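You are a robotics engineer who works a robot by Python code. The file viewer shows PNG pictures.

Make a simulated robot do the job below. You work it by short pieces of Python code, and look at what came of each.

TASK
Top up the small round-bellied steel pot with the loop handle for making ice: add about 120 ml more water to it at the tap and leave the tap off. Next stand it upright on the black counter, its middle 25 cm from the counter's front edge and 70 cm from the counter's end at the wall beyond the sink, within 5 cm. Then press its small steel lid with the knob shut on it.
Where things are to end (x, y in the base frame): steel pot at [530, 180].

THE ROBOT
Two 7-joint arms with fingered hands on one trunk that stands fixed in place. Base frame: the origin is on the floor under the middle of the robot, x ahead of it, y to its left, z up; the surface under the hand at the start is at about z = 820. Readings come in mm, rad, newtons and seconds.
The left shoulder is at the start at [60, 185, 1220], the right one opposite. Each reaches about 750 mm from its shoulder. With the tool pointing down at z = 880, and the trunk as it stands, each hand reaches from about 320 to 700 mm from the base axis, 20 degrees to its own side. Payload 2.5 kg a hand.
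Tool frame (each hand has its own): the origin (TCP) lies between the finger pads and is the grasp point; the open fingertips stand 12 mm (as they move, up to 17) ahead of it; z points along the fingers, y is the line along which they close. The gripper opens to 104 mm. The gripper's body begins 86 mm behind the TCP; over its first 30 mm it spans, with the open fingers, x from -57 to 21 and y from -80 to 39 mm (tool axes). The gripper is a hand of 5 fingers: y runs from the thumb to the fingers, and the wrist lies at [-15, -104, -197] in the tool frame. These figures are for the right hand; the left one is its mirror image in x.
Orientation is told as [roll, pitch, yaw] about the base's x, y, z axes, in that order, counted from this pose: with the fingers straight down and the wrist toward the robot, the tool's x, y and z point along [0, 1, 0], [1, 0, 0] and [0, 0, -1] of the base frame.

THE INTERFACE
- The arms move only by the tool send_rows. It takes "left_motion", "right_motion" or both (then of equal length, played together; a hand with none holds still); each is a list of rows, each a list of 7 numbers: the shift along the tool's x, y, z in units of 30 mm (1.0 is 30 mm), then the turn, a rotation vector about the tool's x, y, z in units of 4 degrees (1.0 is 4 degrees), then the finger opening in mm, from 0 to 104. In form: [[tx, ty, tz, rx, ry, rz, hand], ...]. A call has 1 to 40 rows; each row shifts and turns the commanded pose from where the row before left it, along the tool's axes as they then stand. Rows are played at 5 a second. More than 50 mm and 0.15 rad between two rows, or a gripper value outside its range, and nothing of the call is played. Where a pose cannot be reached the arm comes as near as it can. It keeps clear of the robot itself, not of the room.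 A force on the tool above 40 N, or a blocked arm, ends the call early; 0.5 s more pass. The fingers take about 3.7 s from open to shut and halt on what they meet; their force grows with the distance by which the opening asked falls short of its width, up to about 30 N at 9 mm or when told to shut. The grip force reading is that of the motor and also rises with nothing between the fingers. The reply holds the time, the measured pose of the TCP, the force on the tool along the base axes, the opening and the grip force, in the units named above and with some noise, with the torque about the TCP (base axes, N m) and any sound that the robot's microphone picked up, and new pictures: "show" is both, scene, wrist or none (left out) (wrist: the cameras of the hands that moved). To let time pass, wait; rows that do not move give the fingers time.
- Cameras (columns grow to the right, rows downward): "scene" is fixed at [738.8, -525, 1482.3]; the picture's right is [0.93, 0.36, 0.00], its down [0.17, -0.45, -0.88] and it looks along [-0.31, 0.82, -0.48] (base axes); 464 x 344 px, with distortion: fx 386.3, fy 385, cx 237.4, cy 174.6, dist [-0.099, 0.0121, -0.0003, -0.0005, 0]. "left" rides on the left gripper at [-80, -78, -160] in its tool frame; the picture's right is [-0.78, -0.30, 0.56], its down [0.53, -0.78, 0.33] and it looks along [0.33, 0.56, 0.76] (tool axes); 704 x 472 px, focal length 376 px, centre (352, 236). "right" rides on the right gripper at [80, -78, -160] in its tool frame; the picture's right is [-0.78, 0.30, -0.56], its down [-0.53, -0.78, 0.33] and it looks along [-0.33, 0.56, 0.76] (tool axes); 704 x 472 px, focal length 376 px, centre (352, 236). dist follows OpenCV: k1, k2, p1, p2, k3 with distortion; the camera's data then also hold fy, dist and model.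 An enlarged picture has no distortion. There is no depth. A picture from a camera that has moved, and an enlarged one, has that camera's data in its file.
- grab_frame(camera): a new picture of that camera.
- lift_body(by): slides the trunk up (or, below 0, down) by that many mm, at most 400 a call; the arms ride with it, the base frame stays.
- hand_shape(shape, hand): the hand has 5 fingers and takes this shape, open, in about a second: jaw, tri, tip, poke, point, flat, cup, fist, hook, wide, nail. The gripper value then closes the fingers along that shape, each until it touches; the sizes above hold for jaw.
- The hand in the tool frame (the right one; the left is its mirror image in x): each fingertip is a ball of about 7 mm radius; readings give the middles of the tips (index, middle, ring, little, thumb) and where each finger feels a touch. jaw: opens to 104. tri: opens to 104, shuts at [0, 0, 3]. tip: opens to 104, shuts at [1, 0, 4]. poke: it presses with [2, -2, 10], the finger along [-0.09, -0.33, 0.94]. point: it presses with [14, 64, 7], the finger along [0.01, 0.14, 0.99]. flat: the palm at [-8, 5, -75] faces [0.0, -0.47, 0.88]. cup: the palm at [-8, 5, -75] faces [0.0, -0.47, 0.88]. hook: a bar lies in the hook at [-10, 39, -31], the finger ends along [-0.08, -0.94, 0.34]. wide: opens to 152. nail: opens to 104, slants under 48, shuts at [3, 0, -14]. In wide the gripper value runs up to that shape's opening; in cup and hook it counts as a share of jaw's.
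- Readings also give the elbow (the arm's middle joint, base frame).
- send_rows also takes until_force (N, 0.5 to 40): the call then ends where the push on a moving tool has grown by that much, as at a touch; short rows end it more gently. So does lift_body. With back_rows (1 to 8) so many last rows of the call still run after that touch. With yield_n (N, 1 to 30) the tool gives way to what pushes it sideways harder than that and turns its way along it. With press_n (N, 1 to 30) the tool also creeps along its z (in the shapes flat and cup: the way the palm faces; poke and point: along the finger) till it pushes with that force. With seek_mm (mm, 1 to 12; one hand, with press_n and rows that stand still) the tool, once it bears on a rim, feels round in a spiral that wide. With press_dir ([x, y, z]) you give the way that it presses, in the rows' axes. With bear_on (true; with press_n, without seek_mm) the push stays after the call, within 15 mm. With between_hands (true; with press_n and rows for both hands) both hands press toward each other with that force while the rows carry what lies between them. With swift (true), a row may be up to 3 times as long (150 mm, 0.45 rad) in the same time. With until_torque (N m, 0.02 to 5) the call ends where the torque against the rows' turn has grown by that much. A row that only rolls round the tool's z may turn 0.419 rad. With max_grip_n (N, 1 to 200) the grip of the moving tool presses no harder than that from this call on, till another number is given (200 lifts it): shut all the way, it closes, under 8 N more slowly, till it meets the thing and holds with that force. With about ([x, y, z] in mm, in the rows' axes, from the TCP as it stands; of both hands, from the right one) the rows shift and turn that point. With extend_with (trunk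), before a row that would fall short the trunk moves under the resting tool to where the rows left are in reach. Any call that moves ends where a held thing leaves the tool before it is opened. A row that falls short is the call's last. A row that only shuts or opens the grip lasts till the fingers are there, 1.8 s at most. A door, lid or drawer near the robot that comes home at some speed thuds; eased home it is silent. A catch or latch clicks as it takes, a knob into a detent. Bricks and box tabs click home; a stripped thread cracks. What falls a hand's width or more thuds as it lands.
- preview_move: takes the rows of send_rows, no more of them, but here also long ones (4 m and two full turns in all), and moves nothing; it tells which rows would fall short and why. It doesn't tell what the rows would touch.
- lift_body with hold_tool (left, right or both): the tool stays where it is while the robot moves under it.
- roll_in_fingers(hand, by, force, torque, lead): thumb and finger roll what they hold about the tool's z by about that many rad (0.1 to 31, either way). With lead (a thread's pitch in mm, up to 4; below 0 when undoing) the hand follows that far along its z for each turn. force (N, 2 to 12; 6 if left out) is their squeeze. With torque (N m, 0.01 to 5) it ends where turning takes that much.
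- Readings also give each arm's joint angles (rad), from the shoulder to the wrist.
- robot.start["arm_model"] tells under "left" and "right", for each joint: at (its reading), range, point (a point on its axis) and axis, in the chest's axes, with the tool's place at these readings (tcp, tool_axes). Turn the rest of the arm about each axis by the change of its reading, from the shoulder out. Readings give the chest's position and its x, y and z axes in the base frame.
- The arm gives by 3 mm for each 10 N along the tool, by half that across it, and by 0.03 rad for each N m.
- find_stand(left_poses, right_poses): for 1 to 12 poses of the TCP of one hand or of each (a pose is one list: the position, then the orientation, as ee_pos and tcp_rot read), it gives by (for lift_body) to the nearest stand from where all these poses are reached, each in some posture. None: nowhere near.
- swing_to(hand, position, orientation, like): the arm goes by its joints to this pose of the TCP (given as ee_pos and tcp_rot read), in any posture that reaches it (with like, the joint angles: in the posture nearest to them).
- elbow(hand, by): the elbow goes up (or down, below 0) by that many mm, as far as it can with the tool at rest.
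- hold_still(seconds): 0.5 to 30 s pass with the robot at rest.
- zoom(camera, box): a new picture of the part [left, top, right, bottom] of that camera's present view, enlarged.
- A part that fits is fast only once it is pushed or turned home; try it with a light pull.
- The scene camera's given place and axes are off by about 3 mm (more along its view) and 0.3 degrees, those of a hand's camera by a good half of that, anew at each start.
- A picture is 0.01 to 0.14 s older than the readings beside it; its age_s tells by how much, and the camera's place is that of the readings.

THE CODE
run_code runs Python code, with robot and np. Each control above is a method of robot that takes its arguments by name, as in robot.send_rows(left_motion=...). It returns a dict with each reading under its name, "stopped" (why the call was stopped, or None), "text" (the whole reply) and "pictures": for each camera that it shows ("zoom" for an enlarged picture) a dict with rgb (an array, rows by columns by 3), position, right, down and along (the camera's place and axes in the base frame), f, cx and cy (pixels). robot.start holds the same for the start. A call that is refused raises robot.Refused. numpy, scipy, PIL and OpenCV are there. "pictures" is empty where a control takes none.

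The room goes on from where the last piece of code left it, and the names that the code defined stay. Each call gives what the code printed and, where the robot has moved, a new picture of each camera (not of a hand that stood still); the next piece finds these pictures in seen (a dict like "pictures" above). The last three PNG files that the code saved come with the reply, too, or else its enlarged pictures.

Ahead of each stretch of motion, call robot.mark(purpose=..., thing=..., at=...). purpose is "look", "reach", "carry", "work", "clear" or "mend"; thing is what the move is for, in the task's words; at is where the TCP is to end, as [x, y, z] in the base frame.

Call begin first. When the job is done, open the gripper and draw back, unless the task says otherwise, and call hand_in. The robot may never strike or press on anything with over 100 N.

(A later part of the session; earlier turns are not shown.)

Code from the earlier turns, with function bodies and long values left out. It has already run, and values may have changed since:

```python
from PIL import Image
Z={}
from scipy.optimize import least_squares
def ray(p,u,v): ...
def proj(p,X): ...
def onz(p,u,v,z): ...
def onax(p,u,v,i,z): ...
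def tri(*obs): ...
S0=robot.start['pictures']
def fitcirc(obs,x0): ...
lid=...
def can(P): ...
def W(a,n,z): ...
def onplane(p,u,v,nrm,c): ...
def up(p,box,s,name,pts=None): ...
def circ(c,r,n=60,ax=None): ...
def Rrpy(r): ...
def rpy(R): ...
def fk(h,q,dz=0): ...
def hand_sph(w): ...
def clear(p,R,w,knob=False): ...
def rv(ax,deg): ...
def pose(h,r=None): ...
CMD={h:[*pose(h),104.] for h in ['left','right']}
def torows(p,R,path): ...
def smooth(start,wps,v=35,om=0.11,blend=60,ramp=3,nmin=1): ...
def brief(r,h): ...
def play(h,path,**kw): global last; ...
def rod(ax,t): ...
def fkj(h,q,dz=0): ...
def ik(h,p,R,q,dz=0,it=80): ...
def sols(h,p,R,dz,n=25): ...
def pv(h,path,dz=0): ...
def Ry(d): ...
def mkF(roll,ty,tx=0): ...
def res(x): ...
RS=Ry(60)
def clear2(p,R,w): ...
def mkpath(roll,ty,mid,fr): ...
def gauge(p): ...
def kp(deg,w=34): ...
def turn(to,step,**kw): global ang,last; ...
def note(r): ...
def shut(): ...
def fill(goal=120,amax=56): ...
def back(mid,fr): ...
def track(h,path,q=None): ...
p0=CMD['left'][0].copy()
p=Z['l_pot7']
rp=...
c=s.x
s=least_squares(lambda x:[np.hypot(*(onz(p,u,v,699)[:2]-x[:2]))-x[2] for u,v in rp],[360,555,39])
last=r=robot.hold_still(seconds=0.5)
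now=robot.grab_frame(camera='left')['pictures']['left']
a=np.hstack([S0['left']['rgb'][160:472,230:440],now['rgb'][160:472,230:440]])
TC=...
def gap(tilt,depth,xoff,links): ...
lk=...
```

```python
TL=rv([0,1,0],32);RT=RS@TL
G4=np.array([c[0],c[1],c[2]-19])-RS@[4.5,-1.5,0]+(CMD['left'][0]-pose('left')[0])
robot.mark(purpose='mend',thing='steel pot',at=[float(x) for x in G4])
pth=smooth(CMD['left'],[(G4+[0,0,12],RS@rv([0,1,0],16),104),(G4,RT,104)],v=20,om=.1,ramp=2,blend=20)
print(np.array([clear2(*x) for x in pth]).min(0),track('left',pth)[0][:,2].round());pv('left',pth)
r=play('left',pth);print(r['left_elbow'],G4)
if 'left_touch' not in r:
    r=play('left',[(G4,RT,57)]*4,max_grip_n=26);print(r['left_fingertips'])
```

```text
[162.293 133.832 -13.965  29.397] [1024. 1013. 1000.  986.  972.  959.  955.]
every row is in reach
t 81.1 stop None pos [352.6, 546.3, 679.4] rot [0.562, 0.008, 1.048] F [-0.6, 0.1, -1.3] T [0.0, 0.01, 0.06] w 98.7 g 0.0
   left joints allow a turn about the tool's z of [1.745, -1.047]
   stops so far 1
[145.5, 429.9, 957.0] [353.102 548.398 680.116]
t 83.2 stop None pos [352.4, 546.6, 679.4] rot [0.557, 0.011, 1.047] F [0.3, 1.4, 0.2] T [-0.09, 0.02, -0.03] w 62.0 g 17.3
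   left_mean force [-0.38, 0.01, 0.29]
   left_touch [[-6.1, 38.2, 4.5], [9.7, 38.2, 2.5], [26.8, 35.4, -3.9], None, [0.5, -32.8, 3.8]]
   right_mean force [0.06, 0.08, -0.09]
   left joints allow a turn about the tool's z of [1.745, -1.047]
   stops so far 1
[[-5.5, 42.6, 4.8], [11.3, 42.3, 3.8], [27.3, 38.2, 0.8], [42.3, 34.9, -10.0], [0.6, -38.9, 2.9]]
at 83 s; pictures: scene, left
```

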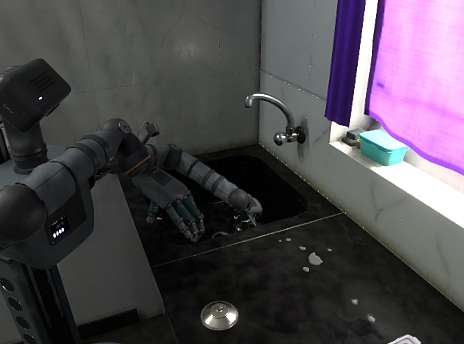

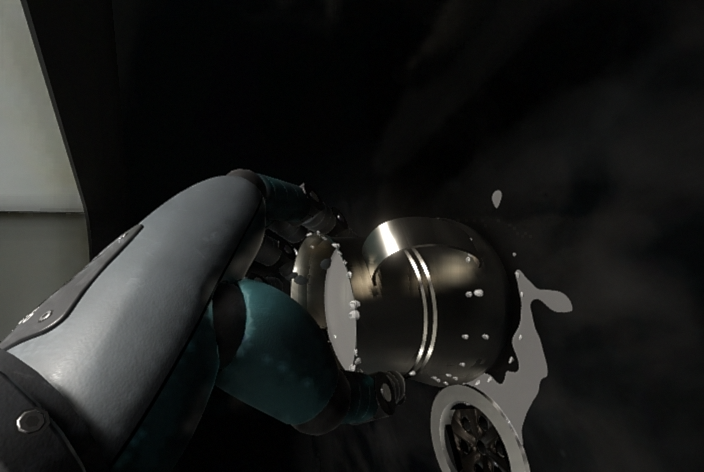

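```python
Zb=robot.zoom(camera='left',box=[250,205,550,405])['pictures']['zoom']
robot.mark(purpose='carry',thing='steel pot',at=[533,175,886])
CMD['left'][2]=54
r=play('left',[(G4,RT,54)]+smooth(CMD['left'],[(G4+[0,0,30],RT,54)],v=9,ramp=2));print(r['left_fingertips'])
last=r=robot.hold_still(seconds=1.5);brief(r,'left')
Za=robot.zoom(camera='left',box=[250,205,550,405])['pictures']['zoom']
Image.fromarray(((np.vstack([Zb['rgb'],Za['rgb']])/255)**.6*255).astype(np.uint8)).save('a.png')
def carry(yaw):
    Rt=Ry(yaw);T=np.array([534,174,0.])-Rt@[4.5,1.5,0]
    return smooth(CMD['left'],[(G4+[0,-10,130],Ry(52)@TL,54),(W(-90,590,920),Ry(52+(yaw-52)*.3)@TL,54),(W(130,540,930),Ry(52+(yaw-52)*.75)@TL,54),(T+[0,0,925],Rt@TL,54),(T+[0,0,897],Rt@TL,54)],v=22,om=.07,ramp=4,blend=40)
for yaw in (-20,-40):
    pth=carry(yaw);E,q=track('left',pth);print(yaw,len(pth),E[:,2].round(),E[-1],q);pv('left',pth)
    print(np.array([clear2(*x) for x in pth]).min(0),pth[-1][0]+pth[-1][1]@[-85,-87,-173],pth[-1][0]+pth[-1][1]@[15,-104,-197])
```

```text
t 85.0 stop None pos [352.9, 546.0, 708.4] rot [0.557, 0.008, 1.045] F [0.5, 1.1, -4.1] T [-0.01, 0.02, 0.0] w 60.0 g 20.4
   left_touch [[-5.6, 39.0, 3.9], [7.8, 37.9, 2.9], [25.5, 34.3, -3.8], None, [-2.3, -33.2, 3.1]]
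   left joints allow a turn about the tool's z of [1.745, -1.047]
   stops so far 1
[[-5.5, 42.6, 4.8], [11.3, 42.3, 3.8], [27.3, 37.0, -0.1], [43.7, 36.5, -12.9], [-2.0, -37.0, 2.7]]
t 86.5 stop None pos [352.7, 546.2, 708.1] rot [0.56, 0.01, 1.047] F [-0.4, 0.4, -4.9] T [-0.01, -0.02, 0.05] w 59.8 g 19.7
   left_mean force [0.02, 0.07, -4.56]
   left_touch [[-6.0, 39.3, 3.5], [8.7, 37.1, 2.8], [26.0, 34.0, -4.0], None, [-2.8, -32.6, 3.6]]
   right_mean force [0.02, 0.0, -0.04]
   stops so far 1
-20 31 [ 969.  975.  983.  992. 1001. 1010. 1017. 1024. 1030. 1035. 1037. 1036.
 1031. 1025. 1018. 1012. 1006. 1002.  999.  996.  994.  993.  992.  991.
  990.  990.  989.  986.  984.  978.  976.] [282.355 324.5   975.834] [ 1.249  0.608 -1.031  1.843  0.576 -1.714  0.352]
every row is in reach
[ 93.665 148.419  -6.039  29.348] [393.289  46.156 998.669] [ 401.969  119.71  1072.014]
-40 32 [ 969.  975.  983.  993. 1001. 1010. 1017. 1025. 1032. 1038. 1044. 1047.
 1047. 1044. 1038. 1031. 1024. 1018. 1012. 1007. 1003.  999.  996.  993.
  991.  989.  987.  985.  982.  978.  973.  971.] [254.426 359.517 971.103] [ 1.177  0.764 -0.937  1.923  0.765 -1.456  0.04 ]
every row is in reach
[ 93.368 148.422  -7.372  29.347] [358.05  101.992 998.669] [ 391.363  168.141 1072.014]
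at 86 s; pictures: scene, left, a.png
```

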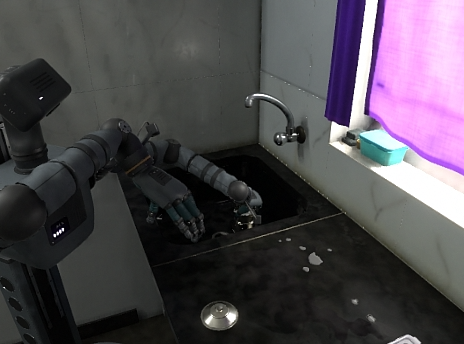

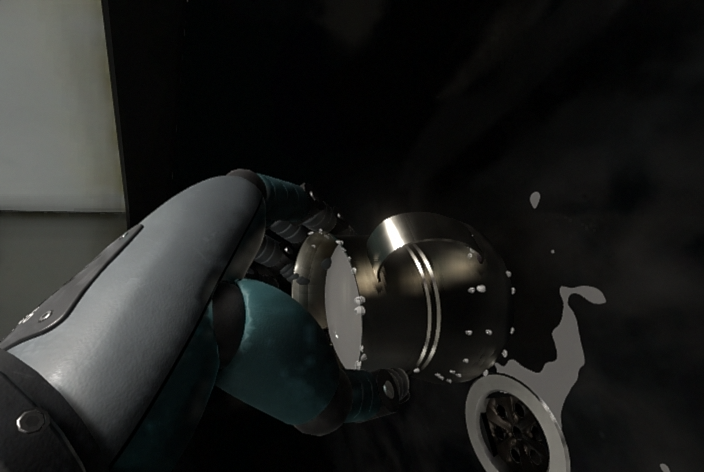

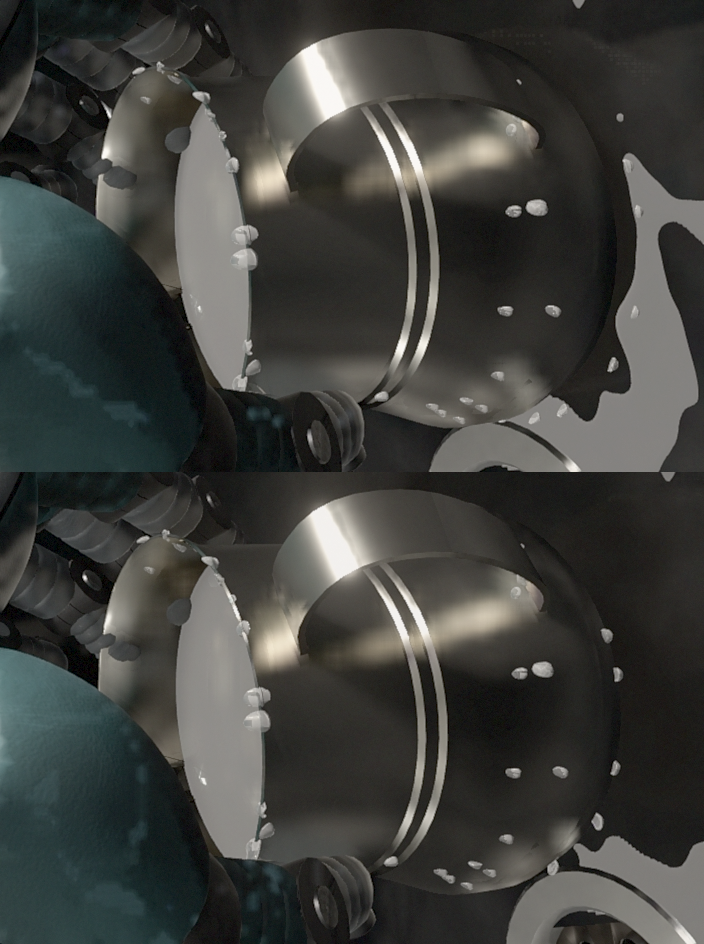

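```python
h2=lambda l:[(u/2-.25,v/2-.25) for u,v in l]
print('flange',fitcirc([(Z['r_lid'],lid['r_lid']),(Z['r_lid2'],h2([(342,400),(385,240),(500,115),(660,69),(850,121),(1000,260),(1089,520),(1040,735),(920,855),(770,891),(600,842),(440,705)])),(Z['s_lid'],lid['s_lid'])],[496,0,825,40]))
print('knob',fitcirc([(Z['r_lid'],[(343,198),(353,173),(376,163),(402,174),(412,200),(402,226),(378,236),(353,224)]),(Z['r_lid2'],h2([(794,370),(810,318),(860,296),(925,325),(958,405),(940,460),(890,481),(825,450)])),(Z['s_lid'],[(199,108),(207,94),(226,88),(246,94),(253,108),(245,123),(226,129),(207,123)])],[496,0,851,8]))
print('tier',fitcirc([(Z['r_lid'],[(277,210),(300,152),(355,133),(415,155),(438,215),(415,272),(360,294),(300,268)]),(Z['r_lid2'],h2([(608,390),(645,275),(760,212),(900,265),(996,460),(950,605),(830,648),(680,560)])),(Z['s_lid'],[(166,135),(185,100),(228,87),(272,100),(290,135),(270,166),(228,178),(185,165)])],[496,0,838,21]))
LID=np.array([496.3,-1.5]);RL=Ry(45)
lp=carry(-40);rp_=smooth(CMD['right'],[(np.array([*LID,895.]),RL,50)],v=22,om=.08,ramp=3)
rp_=rp_+[rp_[-1]]*(len(lp)-len(rp_))
def hh(l,r_):
    S=hand_sph(l[2]);C=S[:,:3]@l[1].T+l[0];T=hand_sph(r_[2])*[-1,1,1,1];D=T[:,:3]@r_[1].T+r_[0]
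    return (np.linalg.norm(C[:,None]-D,axis=2)-S[:,3:]-T[:,3]).min()
print(np.round([hh(a,b) for a,b in zip(lp,rp_)]))
ex=[(np.array([*LID,850.]),RL,50),(np.array([*LID,960.]),RL,50),(np.array([534,174,960.]),RL,50),(np.array([534,174,925.]),RL,50)]
pv('right',rp_+ex);E,q=track('right',rp_+ex);print(E[:,2].round(),q)
print([ (round(can(p)[0]),round(p[2]-71)) for p,R,w in lp])
```

```text
flange (array([496.096,  -1.525, 825.236,  40.155]), np.float64(0.5186627966239472))
knob (array([496.255,  -1.425, 851.059,   8.734]), np.float64(0.19906091954742267))
tier (array([495.946,  -1.167, 839.698,  20.217]), np.float64(0.74441887492017))
[331. 326. 320. 307. 297. 289. 279. 272. 270. 272. 265. 256. 243. 229.
 214. 199. 185. 172. 159. 147. 136. 126. 115. 105.  96.  86.  77.  69.
  65.  62.  59.  58.]
every row is in reach
[1181. 1172. 1161. 1148. 1136. 1124. 1113. 1101. 1091. 1081. 1074. 1071.
 1071. 1071. 1071. 1071. 1071. 1071. 1071. 1071. 1071. 1071. 1071. 1071.
 1071. 1071. 1071. 1071. 1071. 1071. 1071. 1071. 1050. 1102. 1104. 1088.] [ 1.755 -0.208 -1.536  0.769 -1.581  1.065 -2.912]
[(-138, 643), (-137, 655), (-136, 674), (-134, 695), (-132, 716), (-129, 736), (-125, 754), (-119, 771), (-113, 786), (-107, 802), (-101, 818), (-94, 832), (-82, 842), (-66, 849), (-46, 851), (-25, 852), (-4, 853), (18, 854), (39, 855), (60, 856), (81, 857), (102, 858), (123, 858), (144, 858), (165, 858), (186, 857), (206, 856), (226, 854), (241, 848), (253, 842), (253, 830), (253, 826)]
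at 86 s; pictures: scene
```

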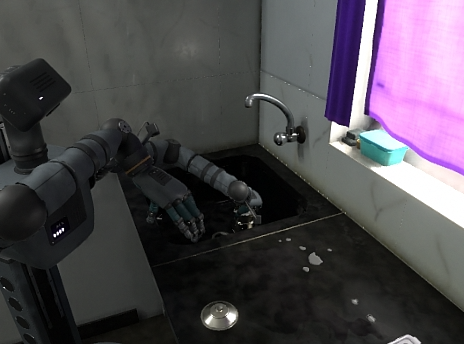

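```python
def play2(lp,rp_,**kw):
    global last
    n=max(len(lp),len(rp_));lp=lp+[lp[-1]]*(n-len(lp));rp_=rp_+[rp_[-1]]*(n-len(rp_))
    last=r=robot.send_rows(left_motion=torows(*CMD['left'][:2],lp),right_motion=torows(*CMD['right'][:2],rp_),**kw)
    for h,pp in (('left',lp),('right',rp_)):
        CMD[h]=[*pose(h),pp[-1][2]] if r['stopped'] else list(pp[-1]);brief(r,h)
    return r
robot.mark(purpose='carry',thing='steel pot',at=[533,175,887])
last=r=robot.hand_shape(shape='tri',hand='right');print(r['right_fingertips'],r['left_touch'])
RL=Ry(42);yaw=-40;Rt=Ry(yaw);T=np.array([534,174,0.])-Rt@[4.5,2.5,0]
lp=smooth(CMD['left'],[(G4+[0,-10,130],Ry(52)@TL,54),(W(-90,590,920),Ry(24)@TL,54),(W(130,540,930),Ry(-17)@TL,54),(T+[-8,12,920],Rt@TL,54),(T+[0,0,897],Rt@TL,54)],v=20,om=.065,ramp=5,blend=40)
rp_=smooth(CMD['right'],[(np.array([*LID,895.]),RL,50)],v=22,om=.08,ramp=3)
print(len(lp),min(hh(a,rp_[min(i,len(rp_)-1)]) for i,a in enumerate(lp)));pv('left',lp)
r=play2(lp,rp_);print(r['left_elbow'],r['right_elbow'],r['right_fingertips'])
```

```text
[[9.1, 58.2, 3.0], [-8.6, 58.7, 4.2], [-24.8, -7.0, -50.9], [-36.0, -9.6, -56.2], [0.2, -59.3, 2.3]] [[-7.1, 38.9, 3.9], [8.7, 37.5, 2.7], [27.0, 33.9, -4.3], None, [-3.1, -33.0, 3.2]]
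35 60.02768575333984
every row is in reach
t 95.4 stop None pos [529.5, 171.1, 898.6] rot [0.554, -0.007, -0.695] F [-0.7, 1.3, -4.5] T [0.0, 0.01, 0.02] w 59.8 g 19.4
   left_touch [[-5.7, 39.0, 4.7], [9.0, 36.8, 3.5], [25.3, 33.1, -2.6], None, [-3.0, -33.1, 2.8]]
   left joints allow a turn about the tool's z of [2.967, -1.222]
   right joints allow a turn about the tool's z of [2.269, -0.175]
   stops so far 1
t 95.4 stop None pos [493.6, -2.8, 895.1] rot [-0.002, -0.002, 0.735] F [-0.6, 0.7, 0.4] T [0.01, -0.01, -0.01] w 49.2 g 0.1
   left_touch [[-5.7, 39.0, 4.7], [9.0, 36.8, 3.5], [25.3, 33.1, -2.6], None, [-3.0, -33.1, 2.8]]
   left joints allow a turn about the tool's z of [2.967, -1.222]
   right joints allow a turn about the tool's z of [2.269, -0.175]
   stops so far 1
[253.5, 361.1, 970.9] [297.9, -306.5, 1073.4] [[7.8, 31.8, 3.7], [-8.9, 31.8, 4.4], [-24.9, -7.3, -54.4], [-36.1, -8.4, -60.9], [0.1, -33.4, 3.1]]
at 95 s; pictures: scene, right, left
```

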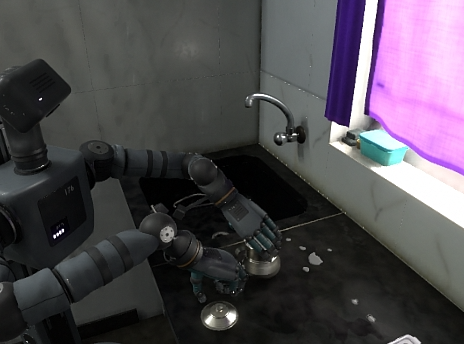

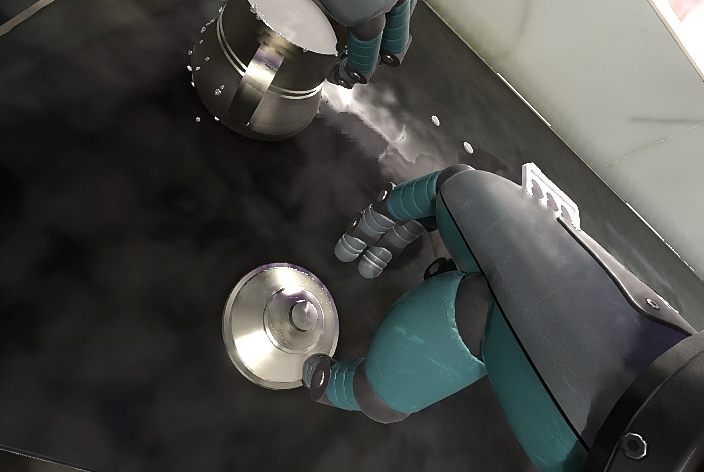

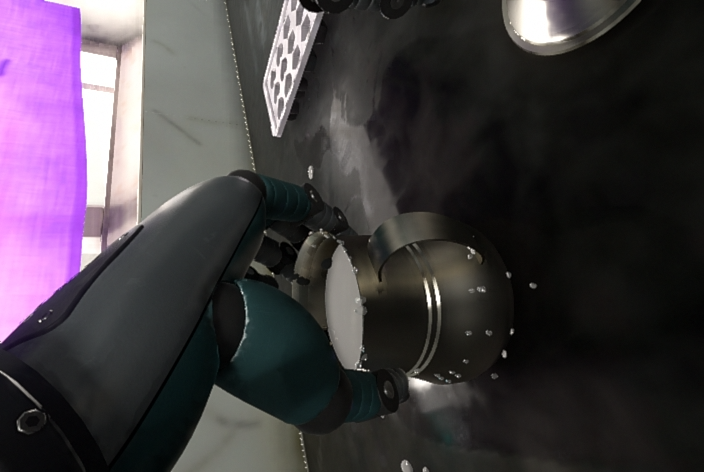

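```python
p0=CMD['left'][0].copy();Rq=CMD['left'][1]
r=play('left',[(p0-[0,0,2*i],Rq,54) for i in range(1,10)],until_force=3.5)
if r['stopped']:
    p1=CMD['left'][0].copy();Rq=CMD['left'][1];PARK=np.array([510,340,965.]);RP=Ry(-52)@TL
    robot.mark(purpose='clear',thing='steel pot',at=[510,340,965])
    r=play('left',[(p1,Rq,102)]*7)
    if r['left_width']>92 and 'left_touch' not in r:
        pth=smooth(CMD['left'],[(p1+[0,0,55],Rq,102),(PARK,RP,102)],v=30,blend=18);pv('left',pth);print(track('left',pth)[0][:,2].round())
        r=play('left',pth)
```

```text
t 97.4 stop stopped in row 7 (left hand): the force on the tool changed by as much as was asked; the commanded pose now lies on the row's line, as far along as the tool got pos [529.7, 171.8, 889.7] rot [0.552, -0.005, -0.693] F [0.2, 0.2, -3.9] T [-0.01, 0.05, 0.01] w 59.8 g 20.0
   left_touch [[-6.2, 38.4, 4.3], [8.9, 37.3, 2.8], [26.7, 32.9, -2.6], None, [-2.3, -32.3, 3.8]]
   left joints allow a turn about the tool's z of [2.967, -1.222]
   stops so far 1
   stopped in row 7 (left hand) the force on the tool changed by as much as was asked; the commanded pose now lies on the row's line, as far along as the tool got
t 99.7 stop None pos [530.0, 172.0, 890.1] rot [0.554, -0.007, -0.695] F [-0.1, 0.2, -0.5] T [0.04, -0.01, 0.0] w 96.1 g 0.1
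   left_mean force [0.03, -0.01, -0.57]
   right_mean force [-0.15, -0.11, -0.09]
   left joints allow a turn about the tool's z of [2.967, -1.222]
   stops so far 1
every row is in reach
[ 972.  982.  993.  996.  998. 1001. 1005. 1009. 1011. 1012.]
t 102.0 stop None pos [509.1, 340.6, 964.0] rot [0.553, 0.003, -0.912] F [-0.9, -0.8, -0.2] T [0.01, 0.02, -0.01] w 96.1 g 0.0
   left joints allow a turn about the tool's z of [2.618, -1.92]
   stops so far 1
at 102 s; pictures: scene, left
```

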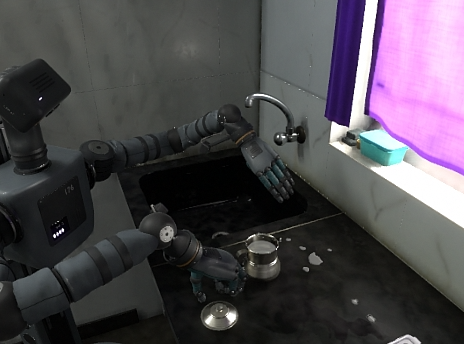

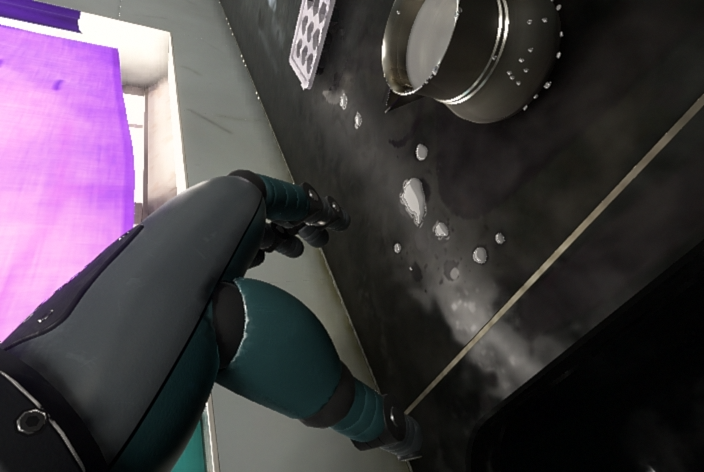

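```python
Z['s_pot2']=robot.zoom(camera='scene',box=[226,228,298,282])['pictures']['zoom']
Z['r_pot2']=robot.zoom(camera='right',box=[175,0,400,150])['pictures']['zoom']
Z['l_pot8']=robot.zoom(camera='left',box=[365,0,575,140])['pictures']['zoom']
Z['r_lid3']=robot.zoom(camera='right',box=[180,255,390,395])['pictures']['zoom']
PC=np.array([534,174,905.5]);pts=[(circ(PC,39.3,120),(255,0,0))]
up(Z['s_pot2'],(0,0,464,348),2,'a.png',pts);up(Z['r_pot2'],(0,0,704,472),1,'t1.png',pts);up(Z['l_pot8'],(0,0,704,472),1,'t2.png',pts)
Image.fromarray(np.vstack([np.array(Image.open('t1.png')),np.array(Image.open('t2.png'))])).save('b.png')
import os;os.remove('t1.png');os.remove('t2.png')
up(Z['r_lid3'],(0,0,704,472),2,'c.png',[(circ([*LID,825.2],40.15),(255,0,0)),(circ([*LID,851],8.7),(255,0,0)),(circ([*LID,847],8.7),(0,255,0)),(circ([*LID,839.7],20.2),(0,0,255))])
```

```text
at 102 s; pictures: a.png, b.png, c.png
```

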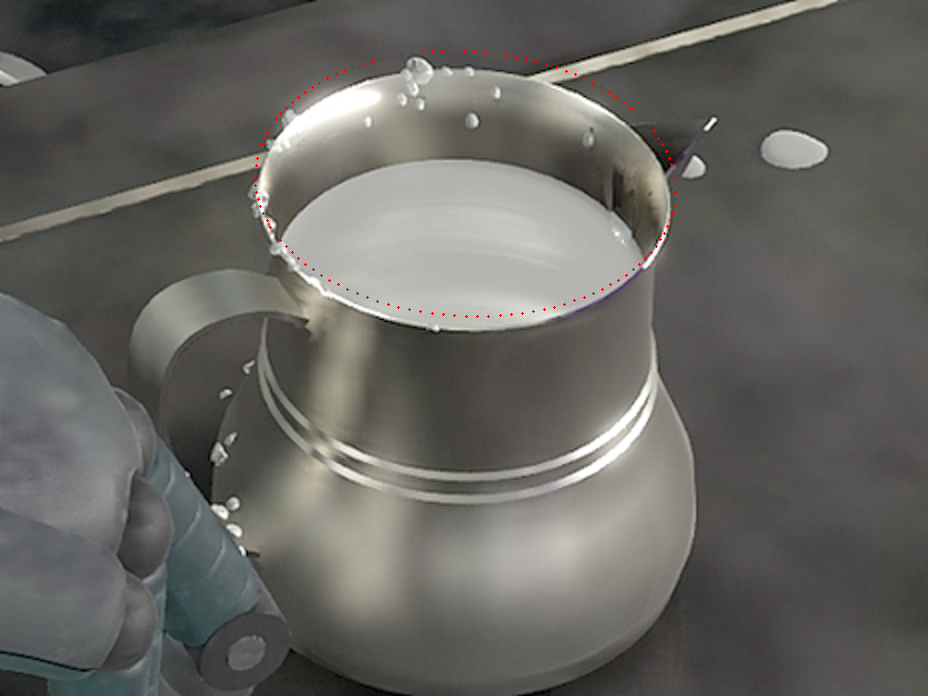

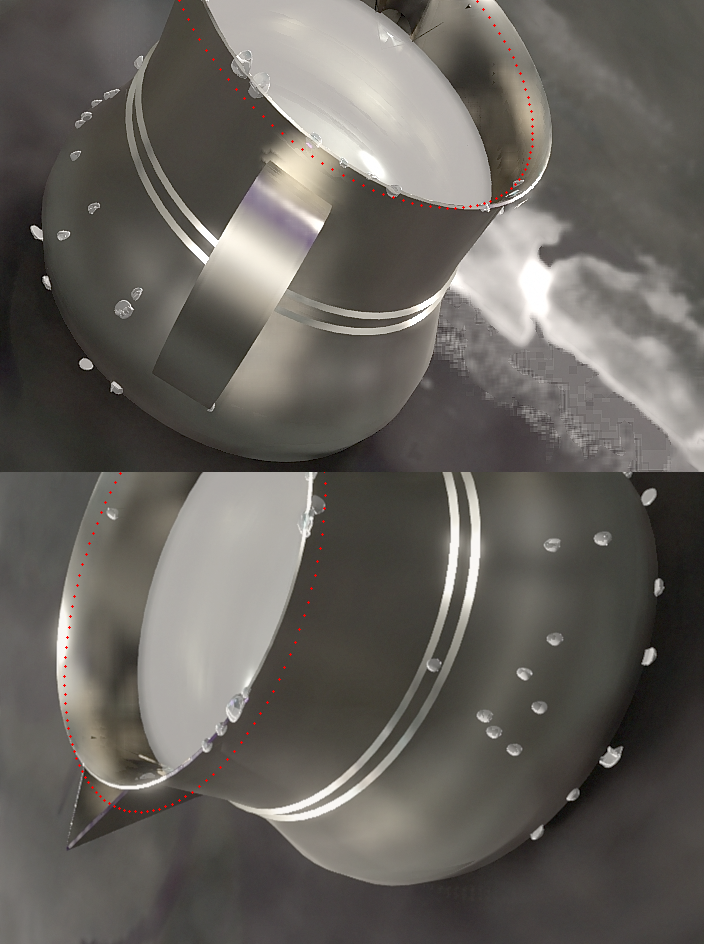

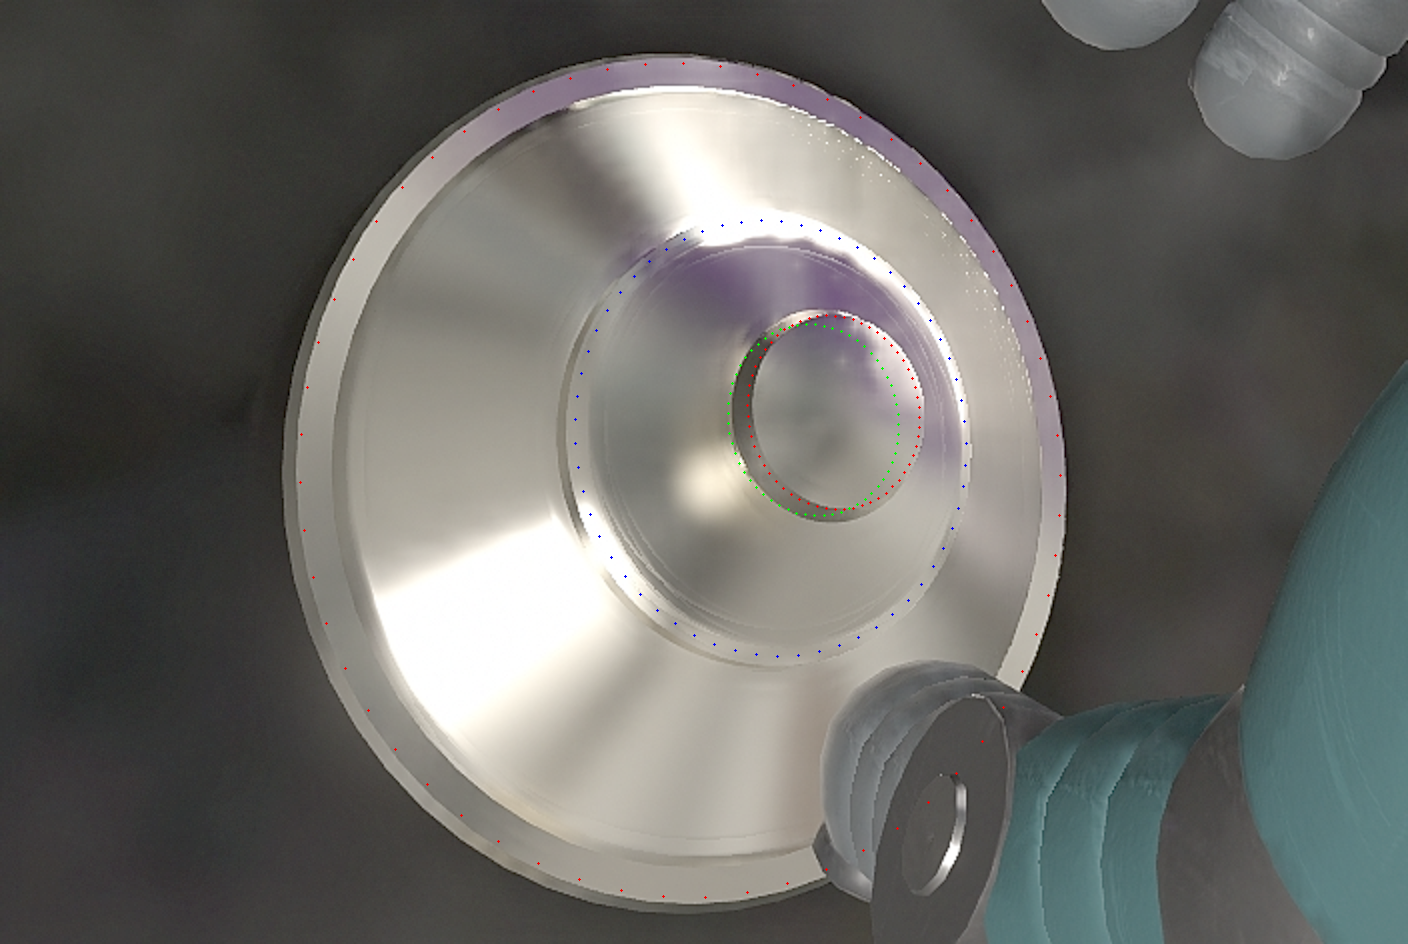

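```python
obs=[(Z['s_pot2'],h2([(258,190),(285,128),(370,80),(470,69),(570,90),(645,142),(671,210),(640,273),(570,311),(470,331),(370,314),(300,275)])),
(Z['r_pot2'],[(205,3),(225,40),(285,115),(360,172),(430,202),(470,208),(525,198),(547,165),(550,120),(530,60),(490,3)]),
(Z['l_pot8'],[(u,v-472) for u,v in [(98,474),(72,560),(57,660),(70,745),(100,780),(135,789),(185,765),(265,675),(298,580),(312,478)]])]
print(fitcirc(obs,[534,174,905,39]))
for p,l in obs:
    s=least_squares(lambda x:[np.hypot(*(onz(p,u,v,905.5)[:2]-x[:2]))-x[2] for u,v in l],[534,174,39]);print(s.x,np.std(s.fun))
offR=CMD['right'][0]-pose('right')[0];print(offR)
GL=np.array([496.4,-1.4,851.5])-RL@[0,.5,0]+offR*[.8,.8,0]
robot.mark(purpose='reach',thing='steel lid',at=[496,-2,852])
r=play('right',smooth(CMD['right'],[(GL+[0,0,8],RL,28)],v=12,ramp=2));print(r['right_fingertips'])
r=play('right',[(GL+[0,0,8-1.5*i],RL,28) for i in range(1,8)],until_force=1.5);print(r['right_fingertips'])
Z['r_lid4']=robot.zoom(camera='right',box=[240,240,450,380])['pictures']['zoom']
```

```text
(array([536.565, 169.994, 906.568,  38.416]), np.float64(1.6934815263763336))
[535.325 169.331  38.423] 0.34618366005612056
[539.363 173.536  38.994] 0.4133748201548738
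[536.205 168.401  39.814] 0.6851180711779264
[ 2.8  1.  -0.2]
t 103.5 stop None pos [497.2, -2.1, 860.0] rot [-0.004, -0.002, 0.732] F [0.2, -0.3, 0.7] T [0.01, 0.03, 0.01] w 28.0 g 0.0
   right joints allow a turn about the tool's z of [2.269, -0.175]
   stops so far 1
[[7.8, 18.9, 3.1], [-9.2, 19.8, 2.5], [-25.4, -7.4, -56.1], [-36.4, -8.2, -61.4], [0.0, -17.7, 1.9]]
t 105.6 stop stopped in row 7 (right hand): the force on the tool changed by as much as was asked; the commanded pose now lies on the row's line, as far along as the tool got pos [496.5, -1.6, 852.4] rot [-0.004, -0.002, 0.734] F [-0.8, 0.2, 0.3] T [0.03, 0.01, -0.01] w 29.0 g 0.0
   right_touch [None, [-5.4, 19.2, 11.8], None, None, None]
   right joints allow a turn about the tool's z of [2.269, -0.175]
   stops so far 1
   stopped in row 7 (right hand) the force on the tool changed by as much as was asked; the commanded pose now lies on the row's line, as far along as the tool got
[[7.0, 20.8, 4.3], [-9.1, 22.2, 3.5], [-24.8, -7.5, -55.0], [-36.6, -8.2, -61.7], [-0.4, -22.5, 3.7]]
at 106 s; pictures: scene, right, 219_zoom.png
```

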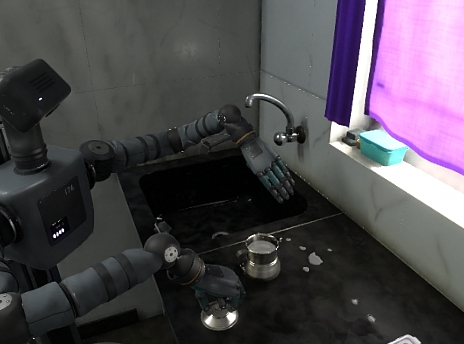

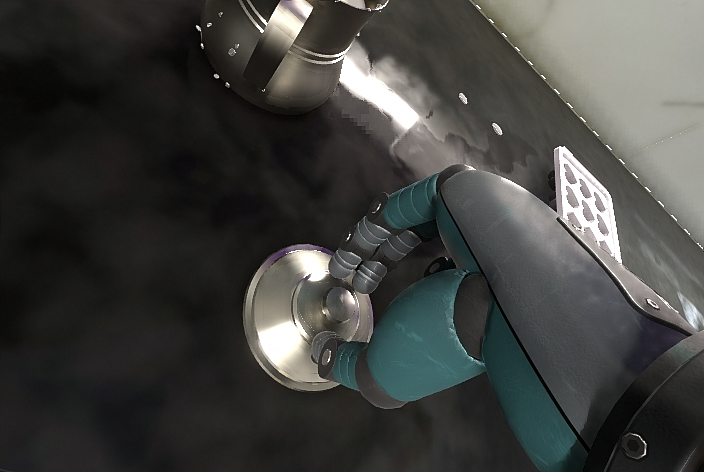

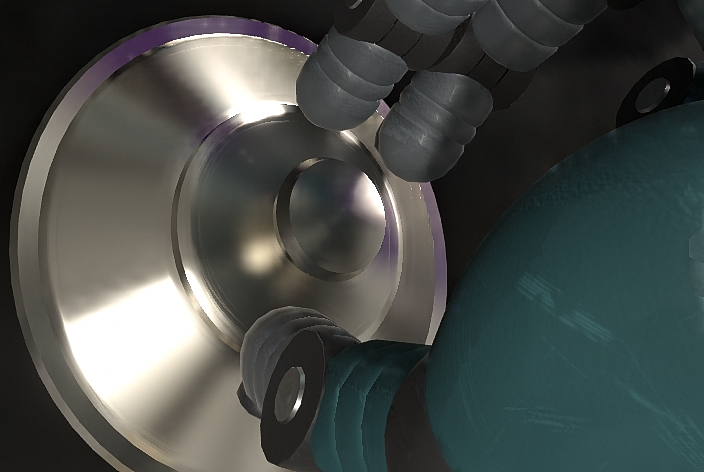

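```python
CMD['right'][1]=RL;p0=CMD['right'][0].copy()
r=play('right',[(p0,RL,3)]*3,max_grip_n=12);print(r['right_fingertips'])
Z['r_lid5']=robot.zoom(camera='right',box=[200,235,440,395])['pictures']['zoom']
if r['right_grasp_force']>5:
    robot.mark(purpose='carry',thing='steel lid',at=[537,171,934])
    r=play('right',smooth(CMD['right'],[(p0+[0,0,18],RL,3)],v=8,ramp=2));print(r['right_fingertips'])
    Z['r_lid6']=robot.zoom(camera='right',box=[200,235,440,395])['pictures']['zoom']
```

```text
t 107.0 stop None pos [496.7, -2.2, 854.0] rot [-0.002, -0.002, 0.734] F [-1.3, -0.7, 3.4] T [-0.02, 0.03, 0.0] w 19.9 g 5.0
   left_mean force [-0.08, -0.28, -0.04]
   right_mean force [0.1, -0.3, 2.43]
   right_touch [[8.8, 12.9, 7.2], None, None, None, [1.5, -18.2, 10.3]]
   right joints allow a turn about the tool's z of [2.269, -0.175]
   stops so far 1
[[8.7, 14.8, 4.3], [-8.9, 16.4, 3.1], [-25.7, -5.5, -58.3], [-35.7, -7.4, -65.8], [-0.4, -14.5, 0.9]]
at 107 s; pictures: scene, right, 222_zoom.png
```

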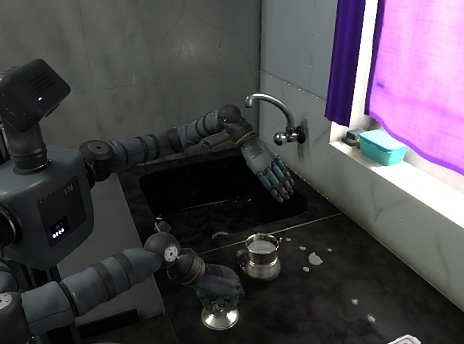

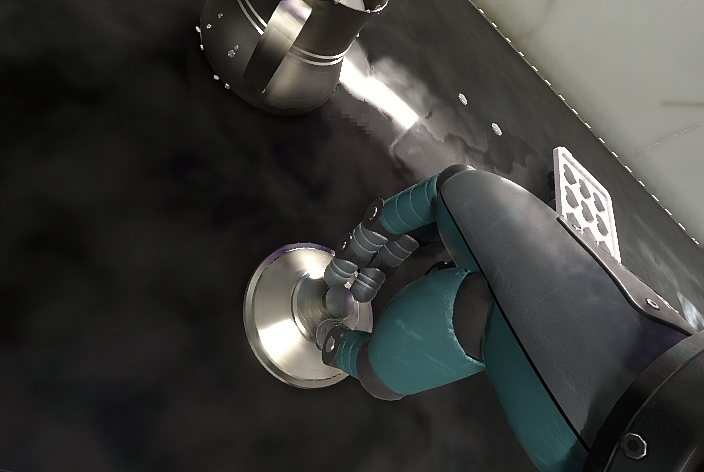

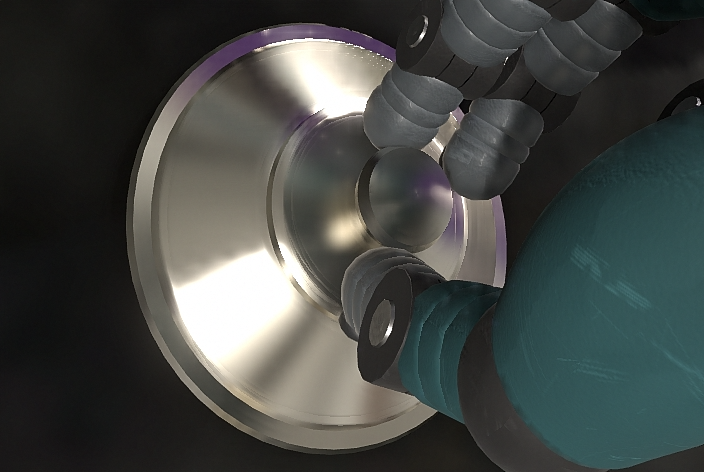

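```python
r=play('right',[(p0,RL,3)]*4,max_grip_n=12);print(r['right_fingertips'])
Z['r_lid5']=robot.zoom(camera='right',box=[200,235,440,395])['pictures']['zoom']
```

```text
t 107.9 stop None pos [496.8, -2.1, 854.0] rot [-0.002, -0.002, 0.734] F [-1.5, -1.8, 2.9] T [0.0, 0.06, -0.01] w 20.1 g 4.7
   left_mean force [0.13, 0.2, 0.07]
   right_mean force [-0.96, -1.06, 3.41]
   right_touch [[8.0, 12.8, 8.6], None, None, None, [2.0, -17.5, 10.5]]
   right joints allow a turn about the tool's z of [2.269, -0.175]
   stops so far 1
[[9.4, 14.5, 2.3], [-8.9, 16.4, 3.1], [-24.0, -6.0, -60.4], [-35.7, -7.4, -65.8], [-0.4, -14.5, 0.9]]
at 108 s; pictures: scene, 225_zoom.png
```

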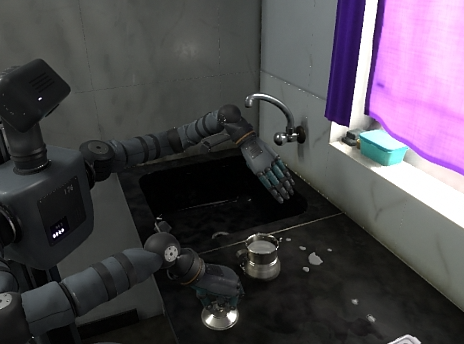

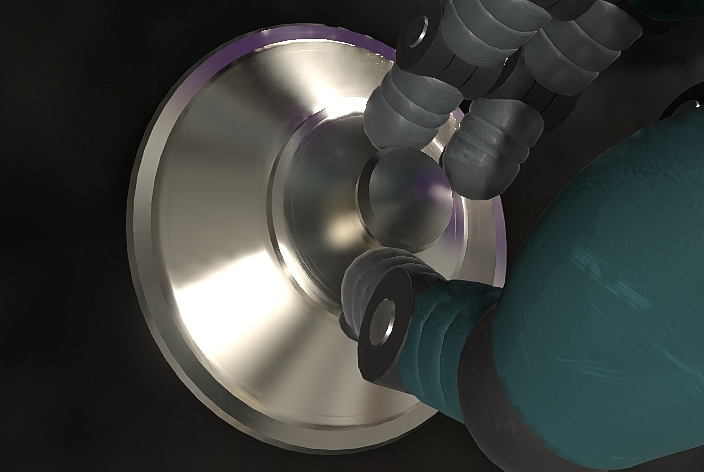

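```python
Z['r_lid6']=robot.zoom(camera='right',box=[290,262,410,342])['pictures']['zoom']
Z['s_lid2']=robot.zoom(camera='scene',box=[192,292,248,334])['pictures']['zoom']
fl3=h2([(297,470),(330,300),(420,160),(560,74),(670,57),(830,96),(970,215),(1050,370),(1066,510),(1035,660),(750,897),(670,904),(520,862),(400,760),(320,620)])
fl5=[(134,230),(150,148),(195,75),(255,33),(305,24),(370,42),(507,240),(420,425),(335,450),(250,425),(180,360),(145,295)]
kn3=h2([(752,405),(772,340),(830,311),(895,338),(925,412),(903,482),(845,509),(780,480)])
kn5=[(369,190),(380,158),(408,146),(440,161),(453,198),(441,235),(413,247),(382,230)]
print(fitcirc([(Z['r_lid3'],fl3),(Z['r_lid5'],fl5)],[496,0,825,40]))
print(fitcirc([(Z['r_lid3'],kn3),(Z['r_lid5'],kn5)],[496,0,851,9]))
pp,RR=pose('right');pts=[(circ([*LID,851],8.7),(255,0,0))]
for t in np.array(last['right_fingertips'])[[0,1,4]]:
    X=pp+RR@t;d=X-Z['r_lid6']['position'];pts.append((circ(X,7,ax=d/np.linalg.norm(d)),(0,255,0)))
up(Z['r_lid6'],(0,0,704,472),2,'a.png',pts);up(Z['s_lid2'],(0,0,464,348),2,'b.png')
```

```text
(array([500.048,  -0.947, 817.858,  41.993]), np.float64(0.7247901504153464))
(array([501.095,  -0.669, 843.562,   9.292]), np.float64(0.7889525858671349))
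at 108 s; pictures: a.png, b.png
```

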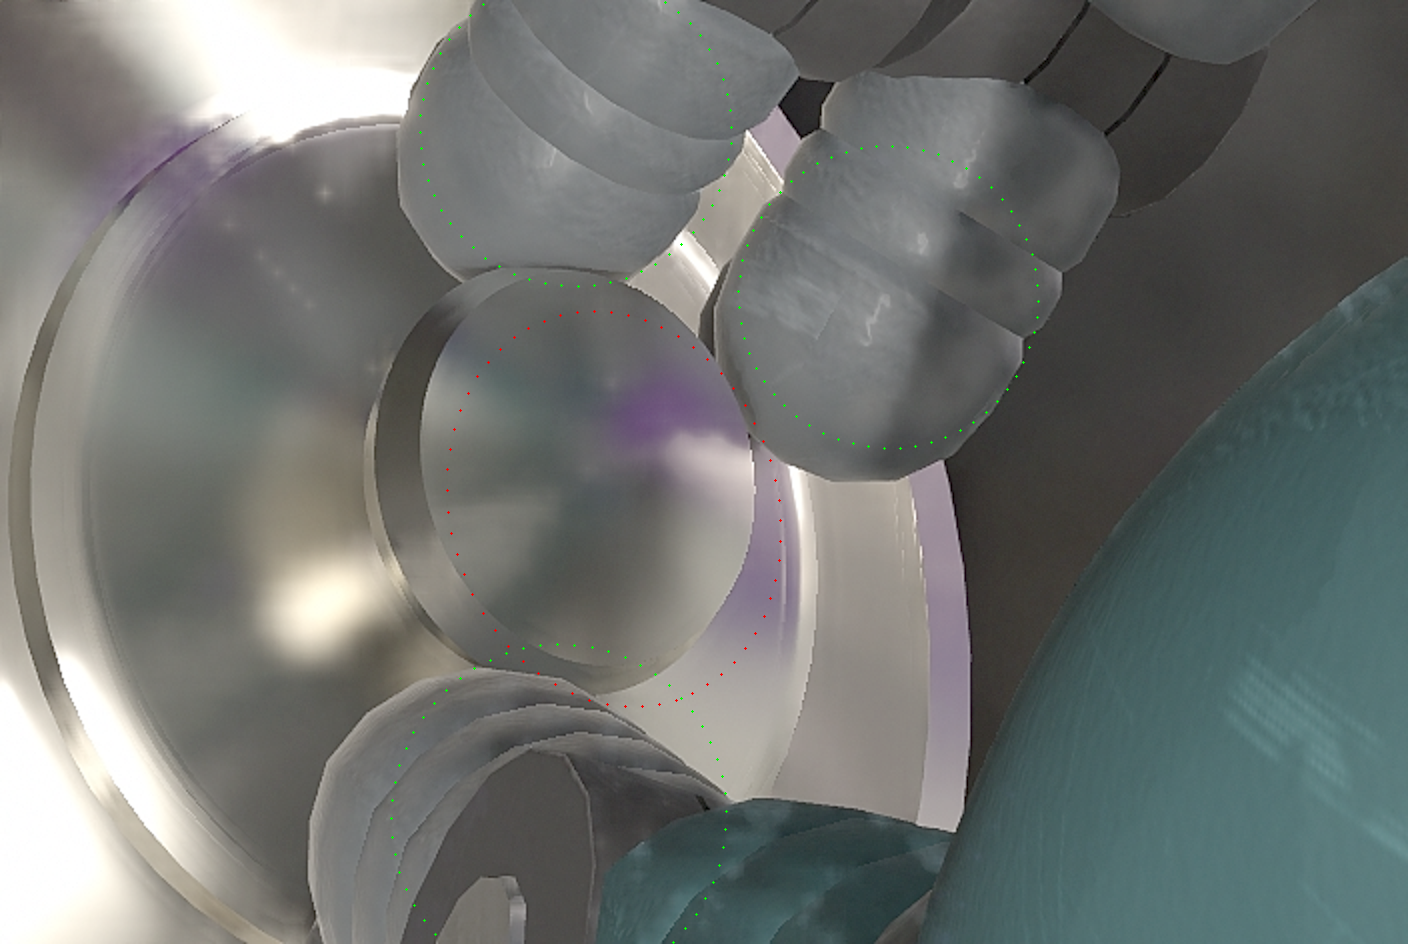

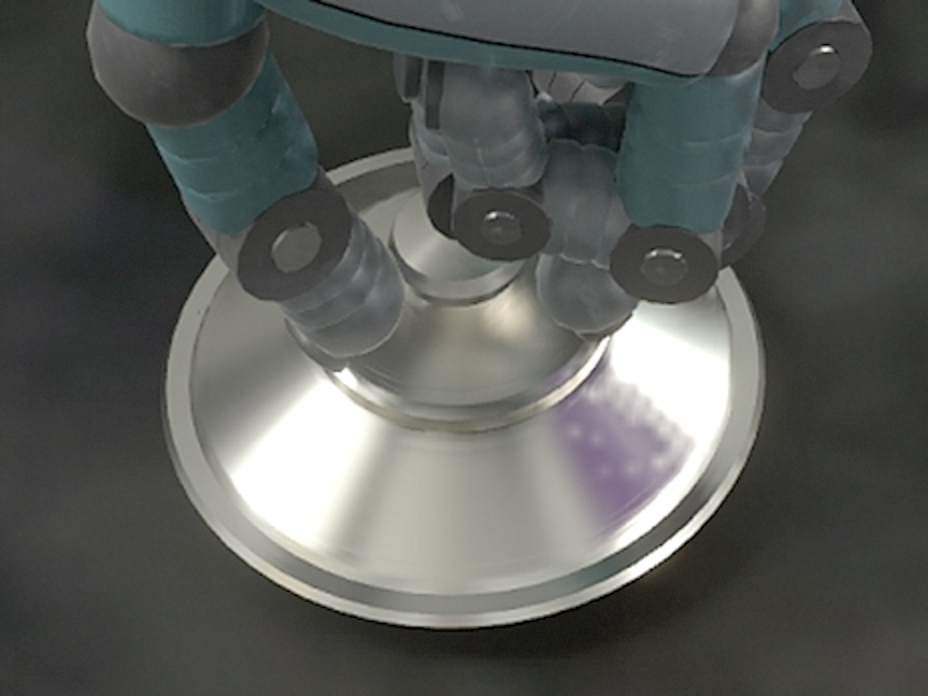

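```python
r=play('right',[(p0+[0,0,1.1],RL,0),(p0+[0,0,2.2],RL,0)]+[(p0+[0,0,2.2],RL,0)]*4,max_grip_n=14);print(r['right_fingertips'])
Z['r_lid6']=robot.zoom(camera='right',box=[290,262,410,342])['pictures']['zoom']
Z['s_lid2']=robot.zoom(camera='scene',box=[192,292,248,334])['pictures']['zoom']
```

```text
t 109.6 stop None pos [496.5, -0.6, 854.8] rot [-0.003, -0.005, 0.732] F [1.0, 0.1, 2.9] T [0.02, 0.0, 0.01] w 13.5 g 13.0
   left_mean force [-0.04, 0.22, 0.17]
   right_mean force [-0.06, -0.42, 1.42]
   right_touch [[7.2, 11.5, 7.4], [-5.0, 7.1, 2.0], None, None, [0.5, -6.8, 1.5]]
   right joints allow a turn about the tool's z of [2.269, -0.175]
   stops so far 1
[[8.5, 14.3, 4.6], [-8.9, 11.3, 2.1], [-26.0, -3.7, -63.9], [-36.4, -5.1, -70.1], [-0.1, -13.0, 1.7]]
at 110 s; pictures: scene, right, 230_zoom.png, 231_zoom.png
```

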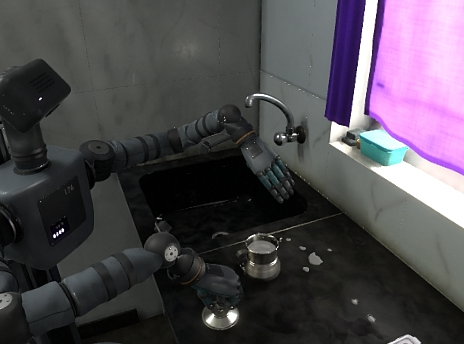

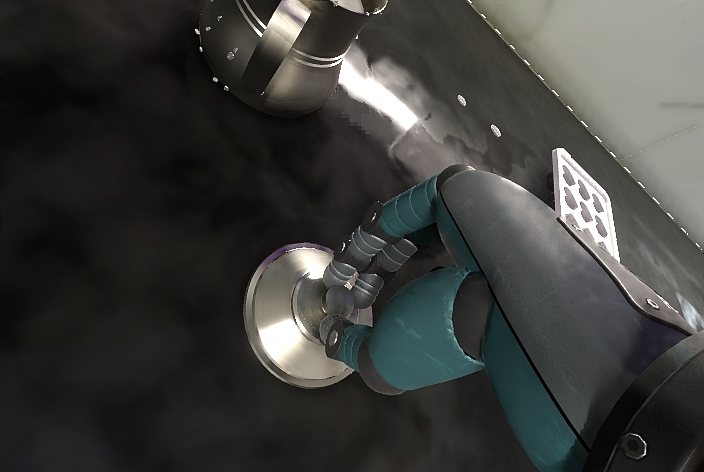

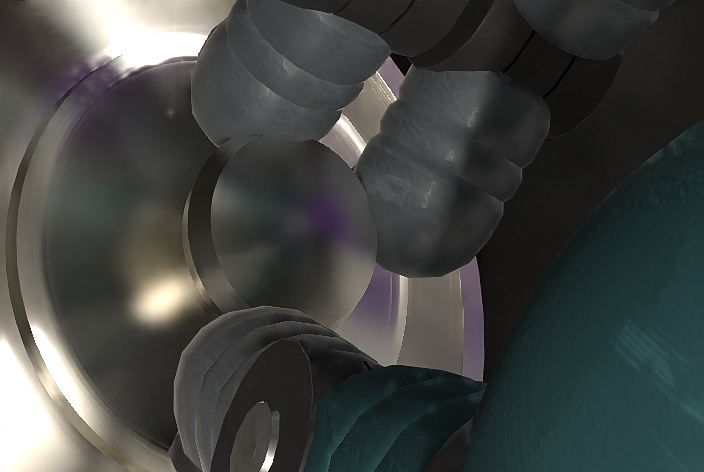

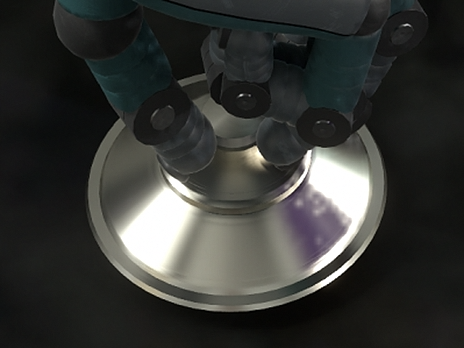

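```python
robot.mark(purpose='carry',thing='steel lid',at=[537,171,936])
Z['r_lid5']=robot.zoom(camera='right',box=[200,235,440,395])['pictures']['zoom']
p0=CMD['right'][0].copy()
r=play('right',smooth(CMD['right'],[(p0+[0,0,16],RL,0)],v=6,ramp=2));print(r['right_fingertips'])
Z['r_lid7']=robot.zoom(camera='right',box=[200,235,440,395])['pictures']['zoom']
Z['s_lid3']=robot.zoom(camera='scene',box=[192,286,248,328])['pictures']['zoom']
```

```text
t 111.1 stop None pos [496.3, -1.1, 869.4] rot [-0.004, -0.004, 0.736] F [0.5, -0.2, -0.8] T [0.01, 0.01, -0.02] w 11.4 g 10.0
   right_touch [[8.0, 10.2, 3.9], [-4.4, 8.1, 2.1], None, None, [2.2, -7.2, 2.9]]
   right joints allow a turn about the tool's z of [2.269, -0.175]
   stops so far 1
[[8.5, 14.3, 4.6], [-10.1, 9.9, 1.7], [-26.0, -3.7, -63.9], [-36.7, -5.7, -70.5], [-0.8, -11.7, 2.4]]
at 111 s; pictures: scene, right, 233_zoom.png, 235_zoom.png, 236_zoom.png
```

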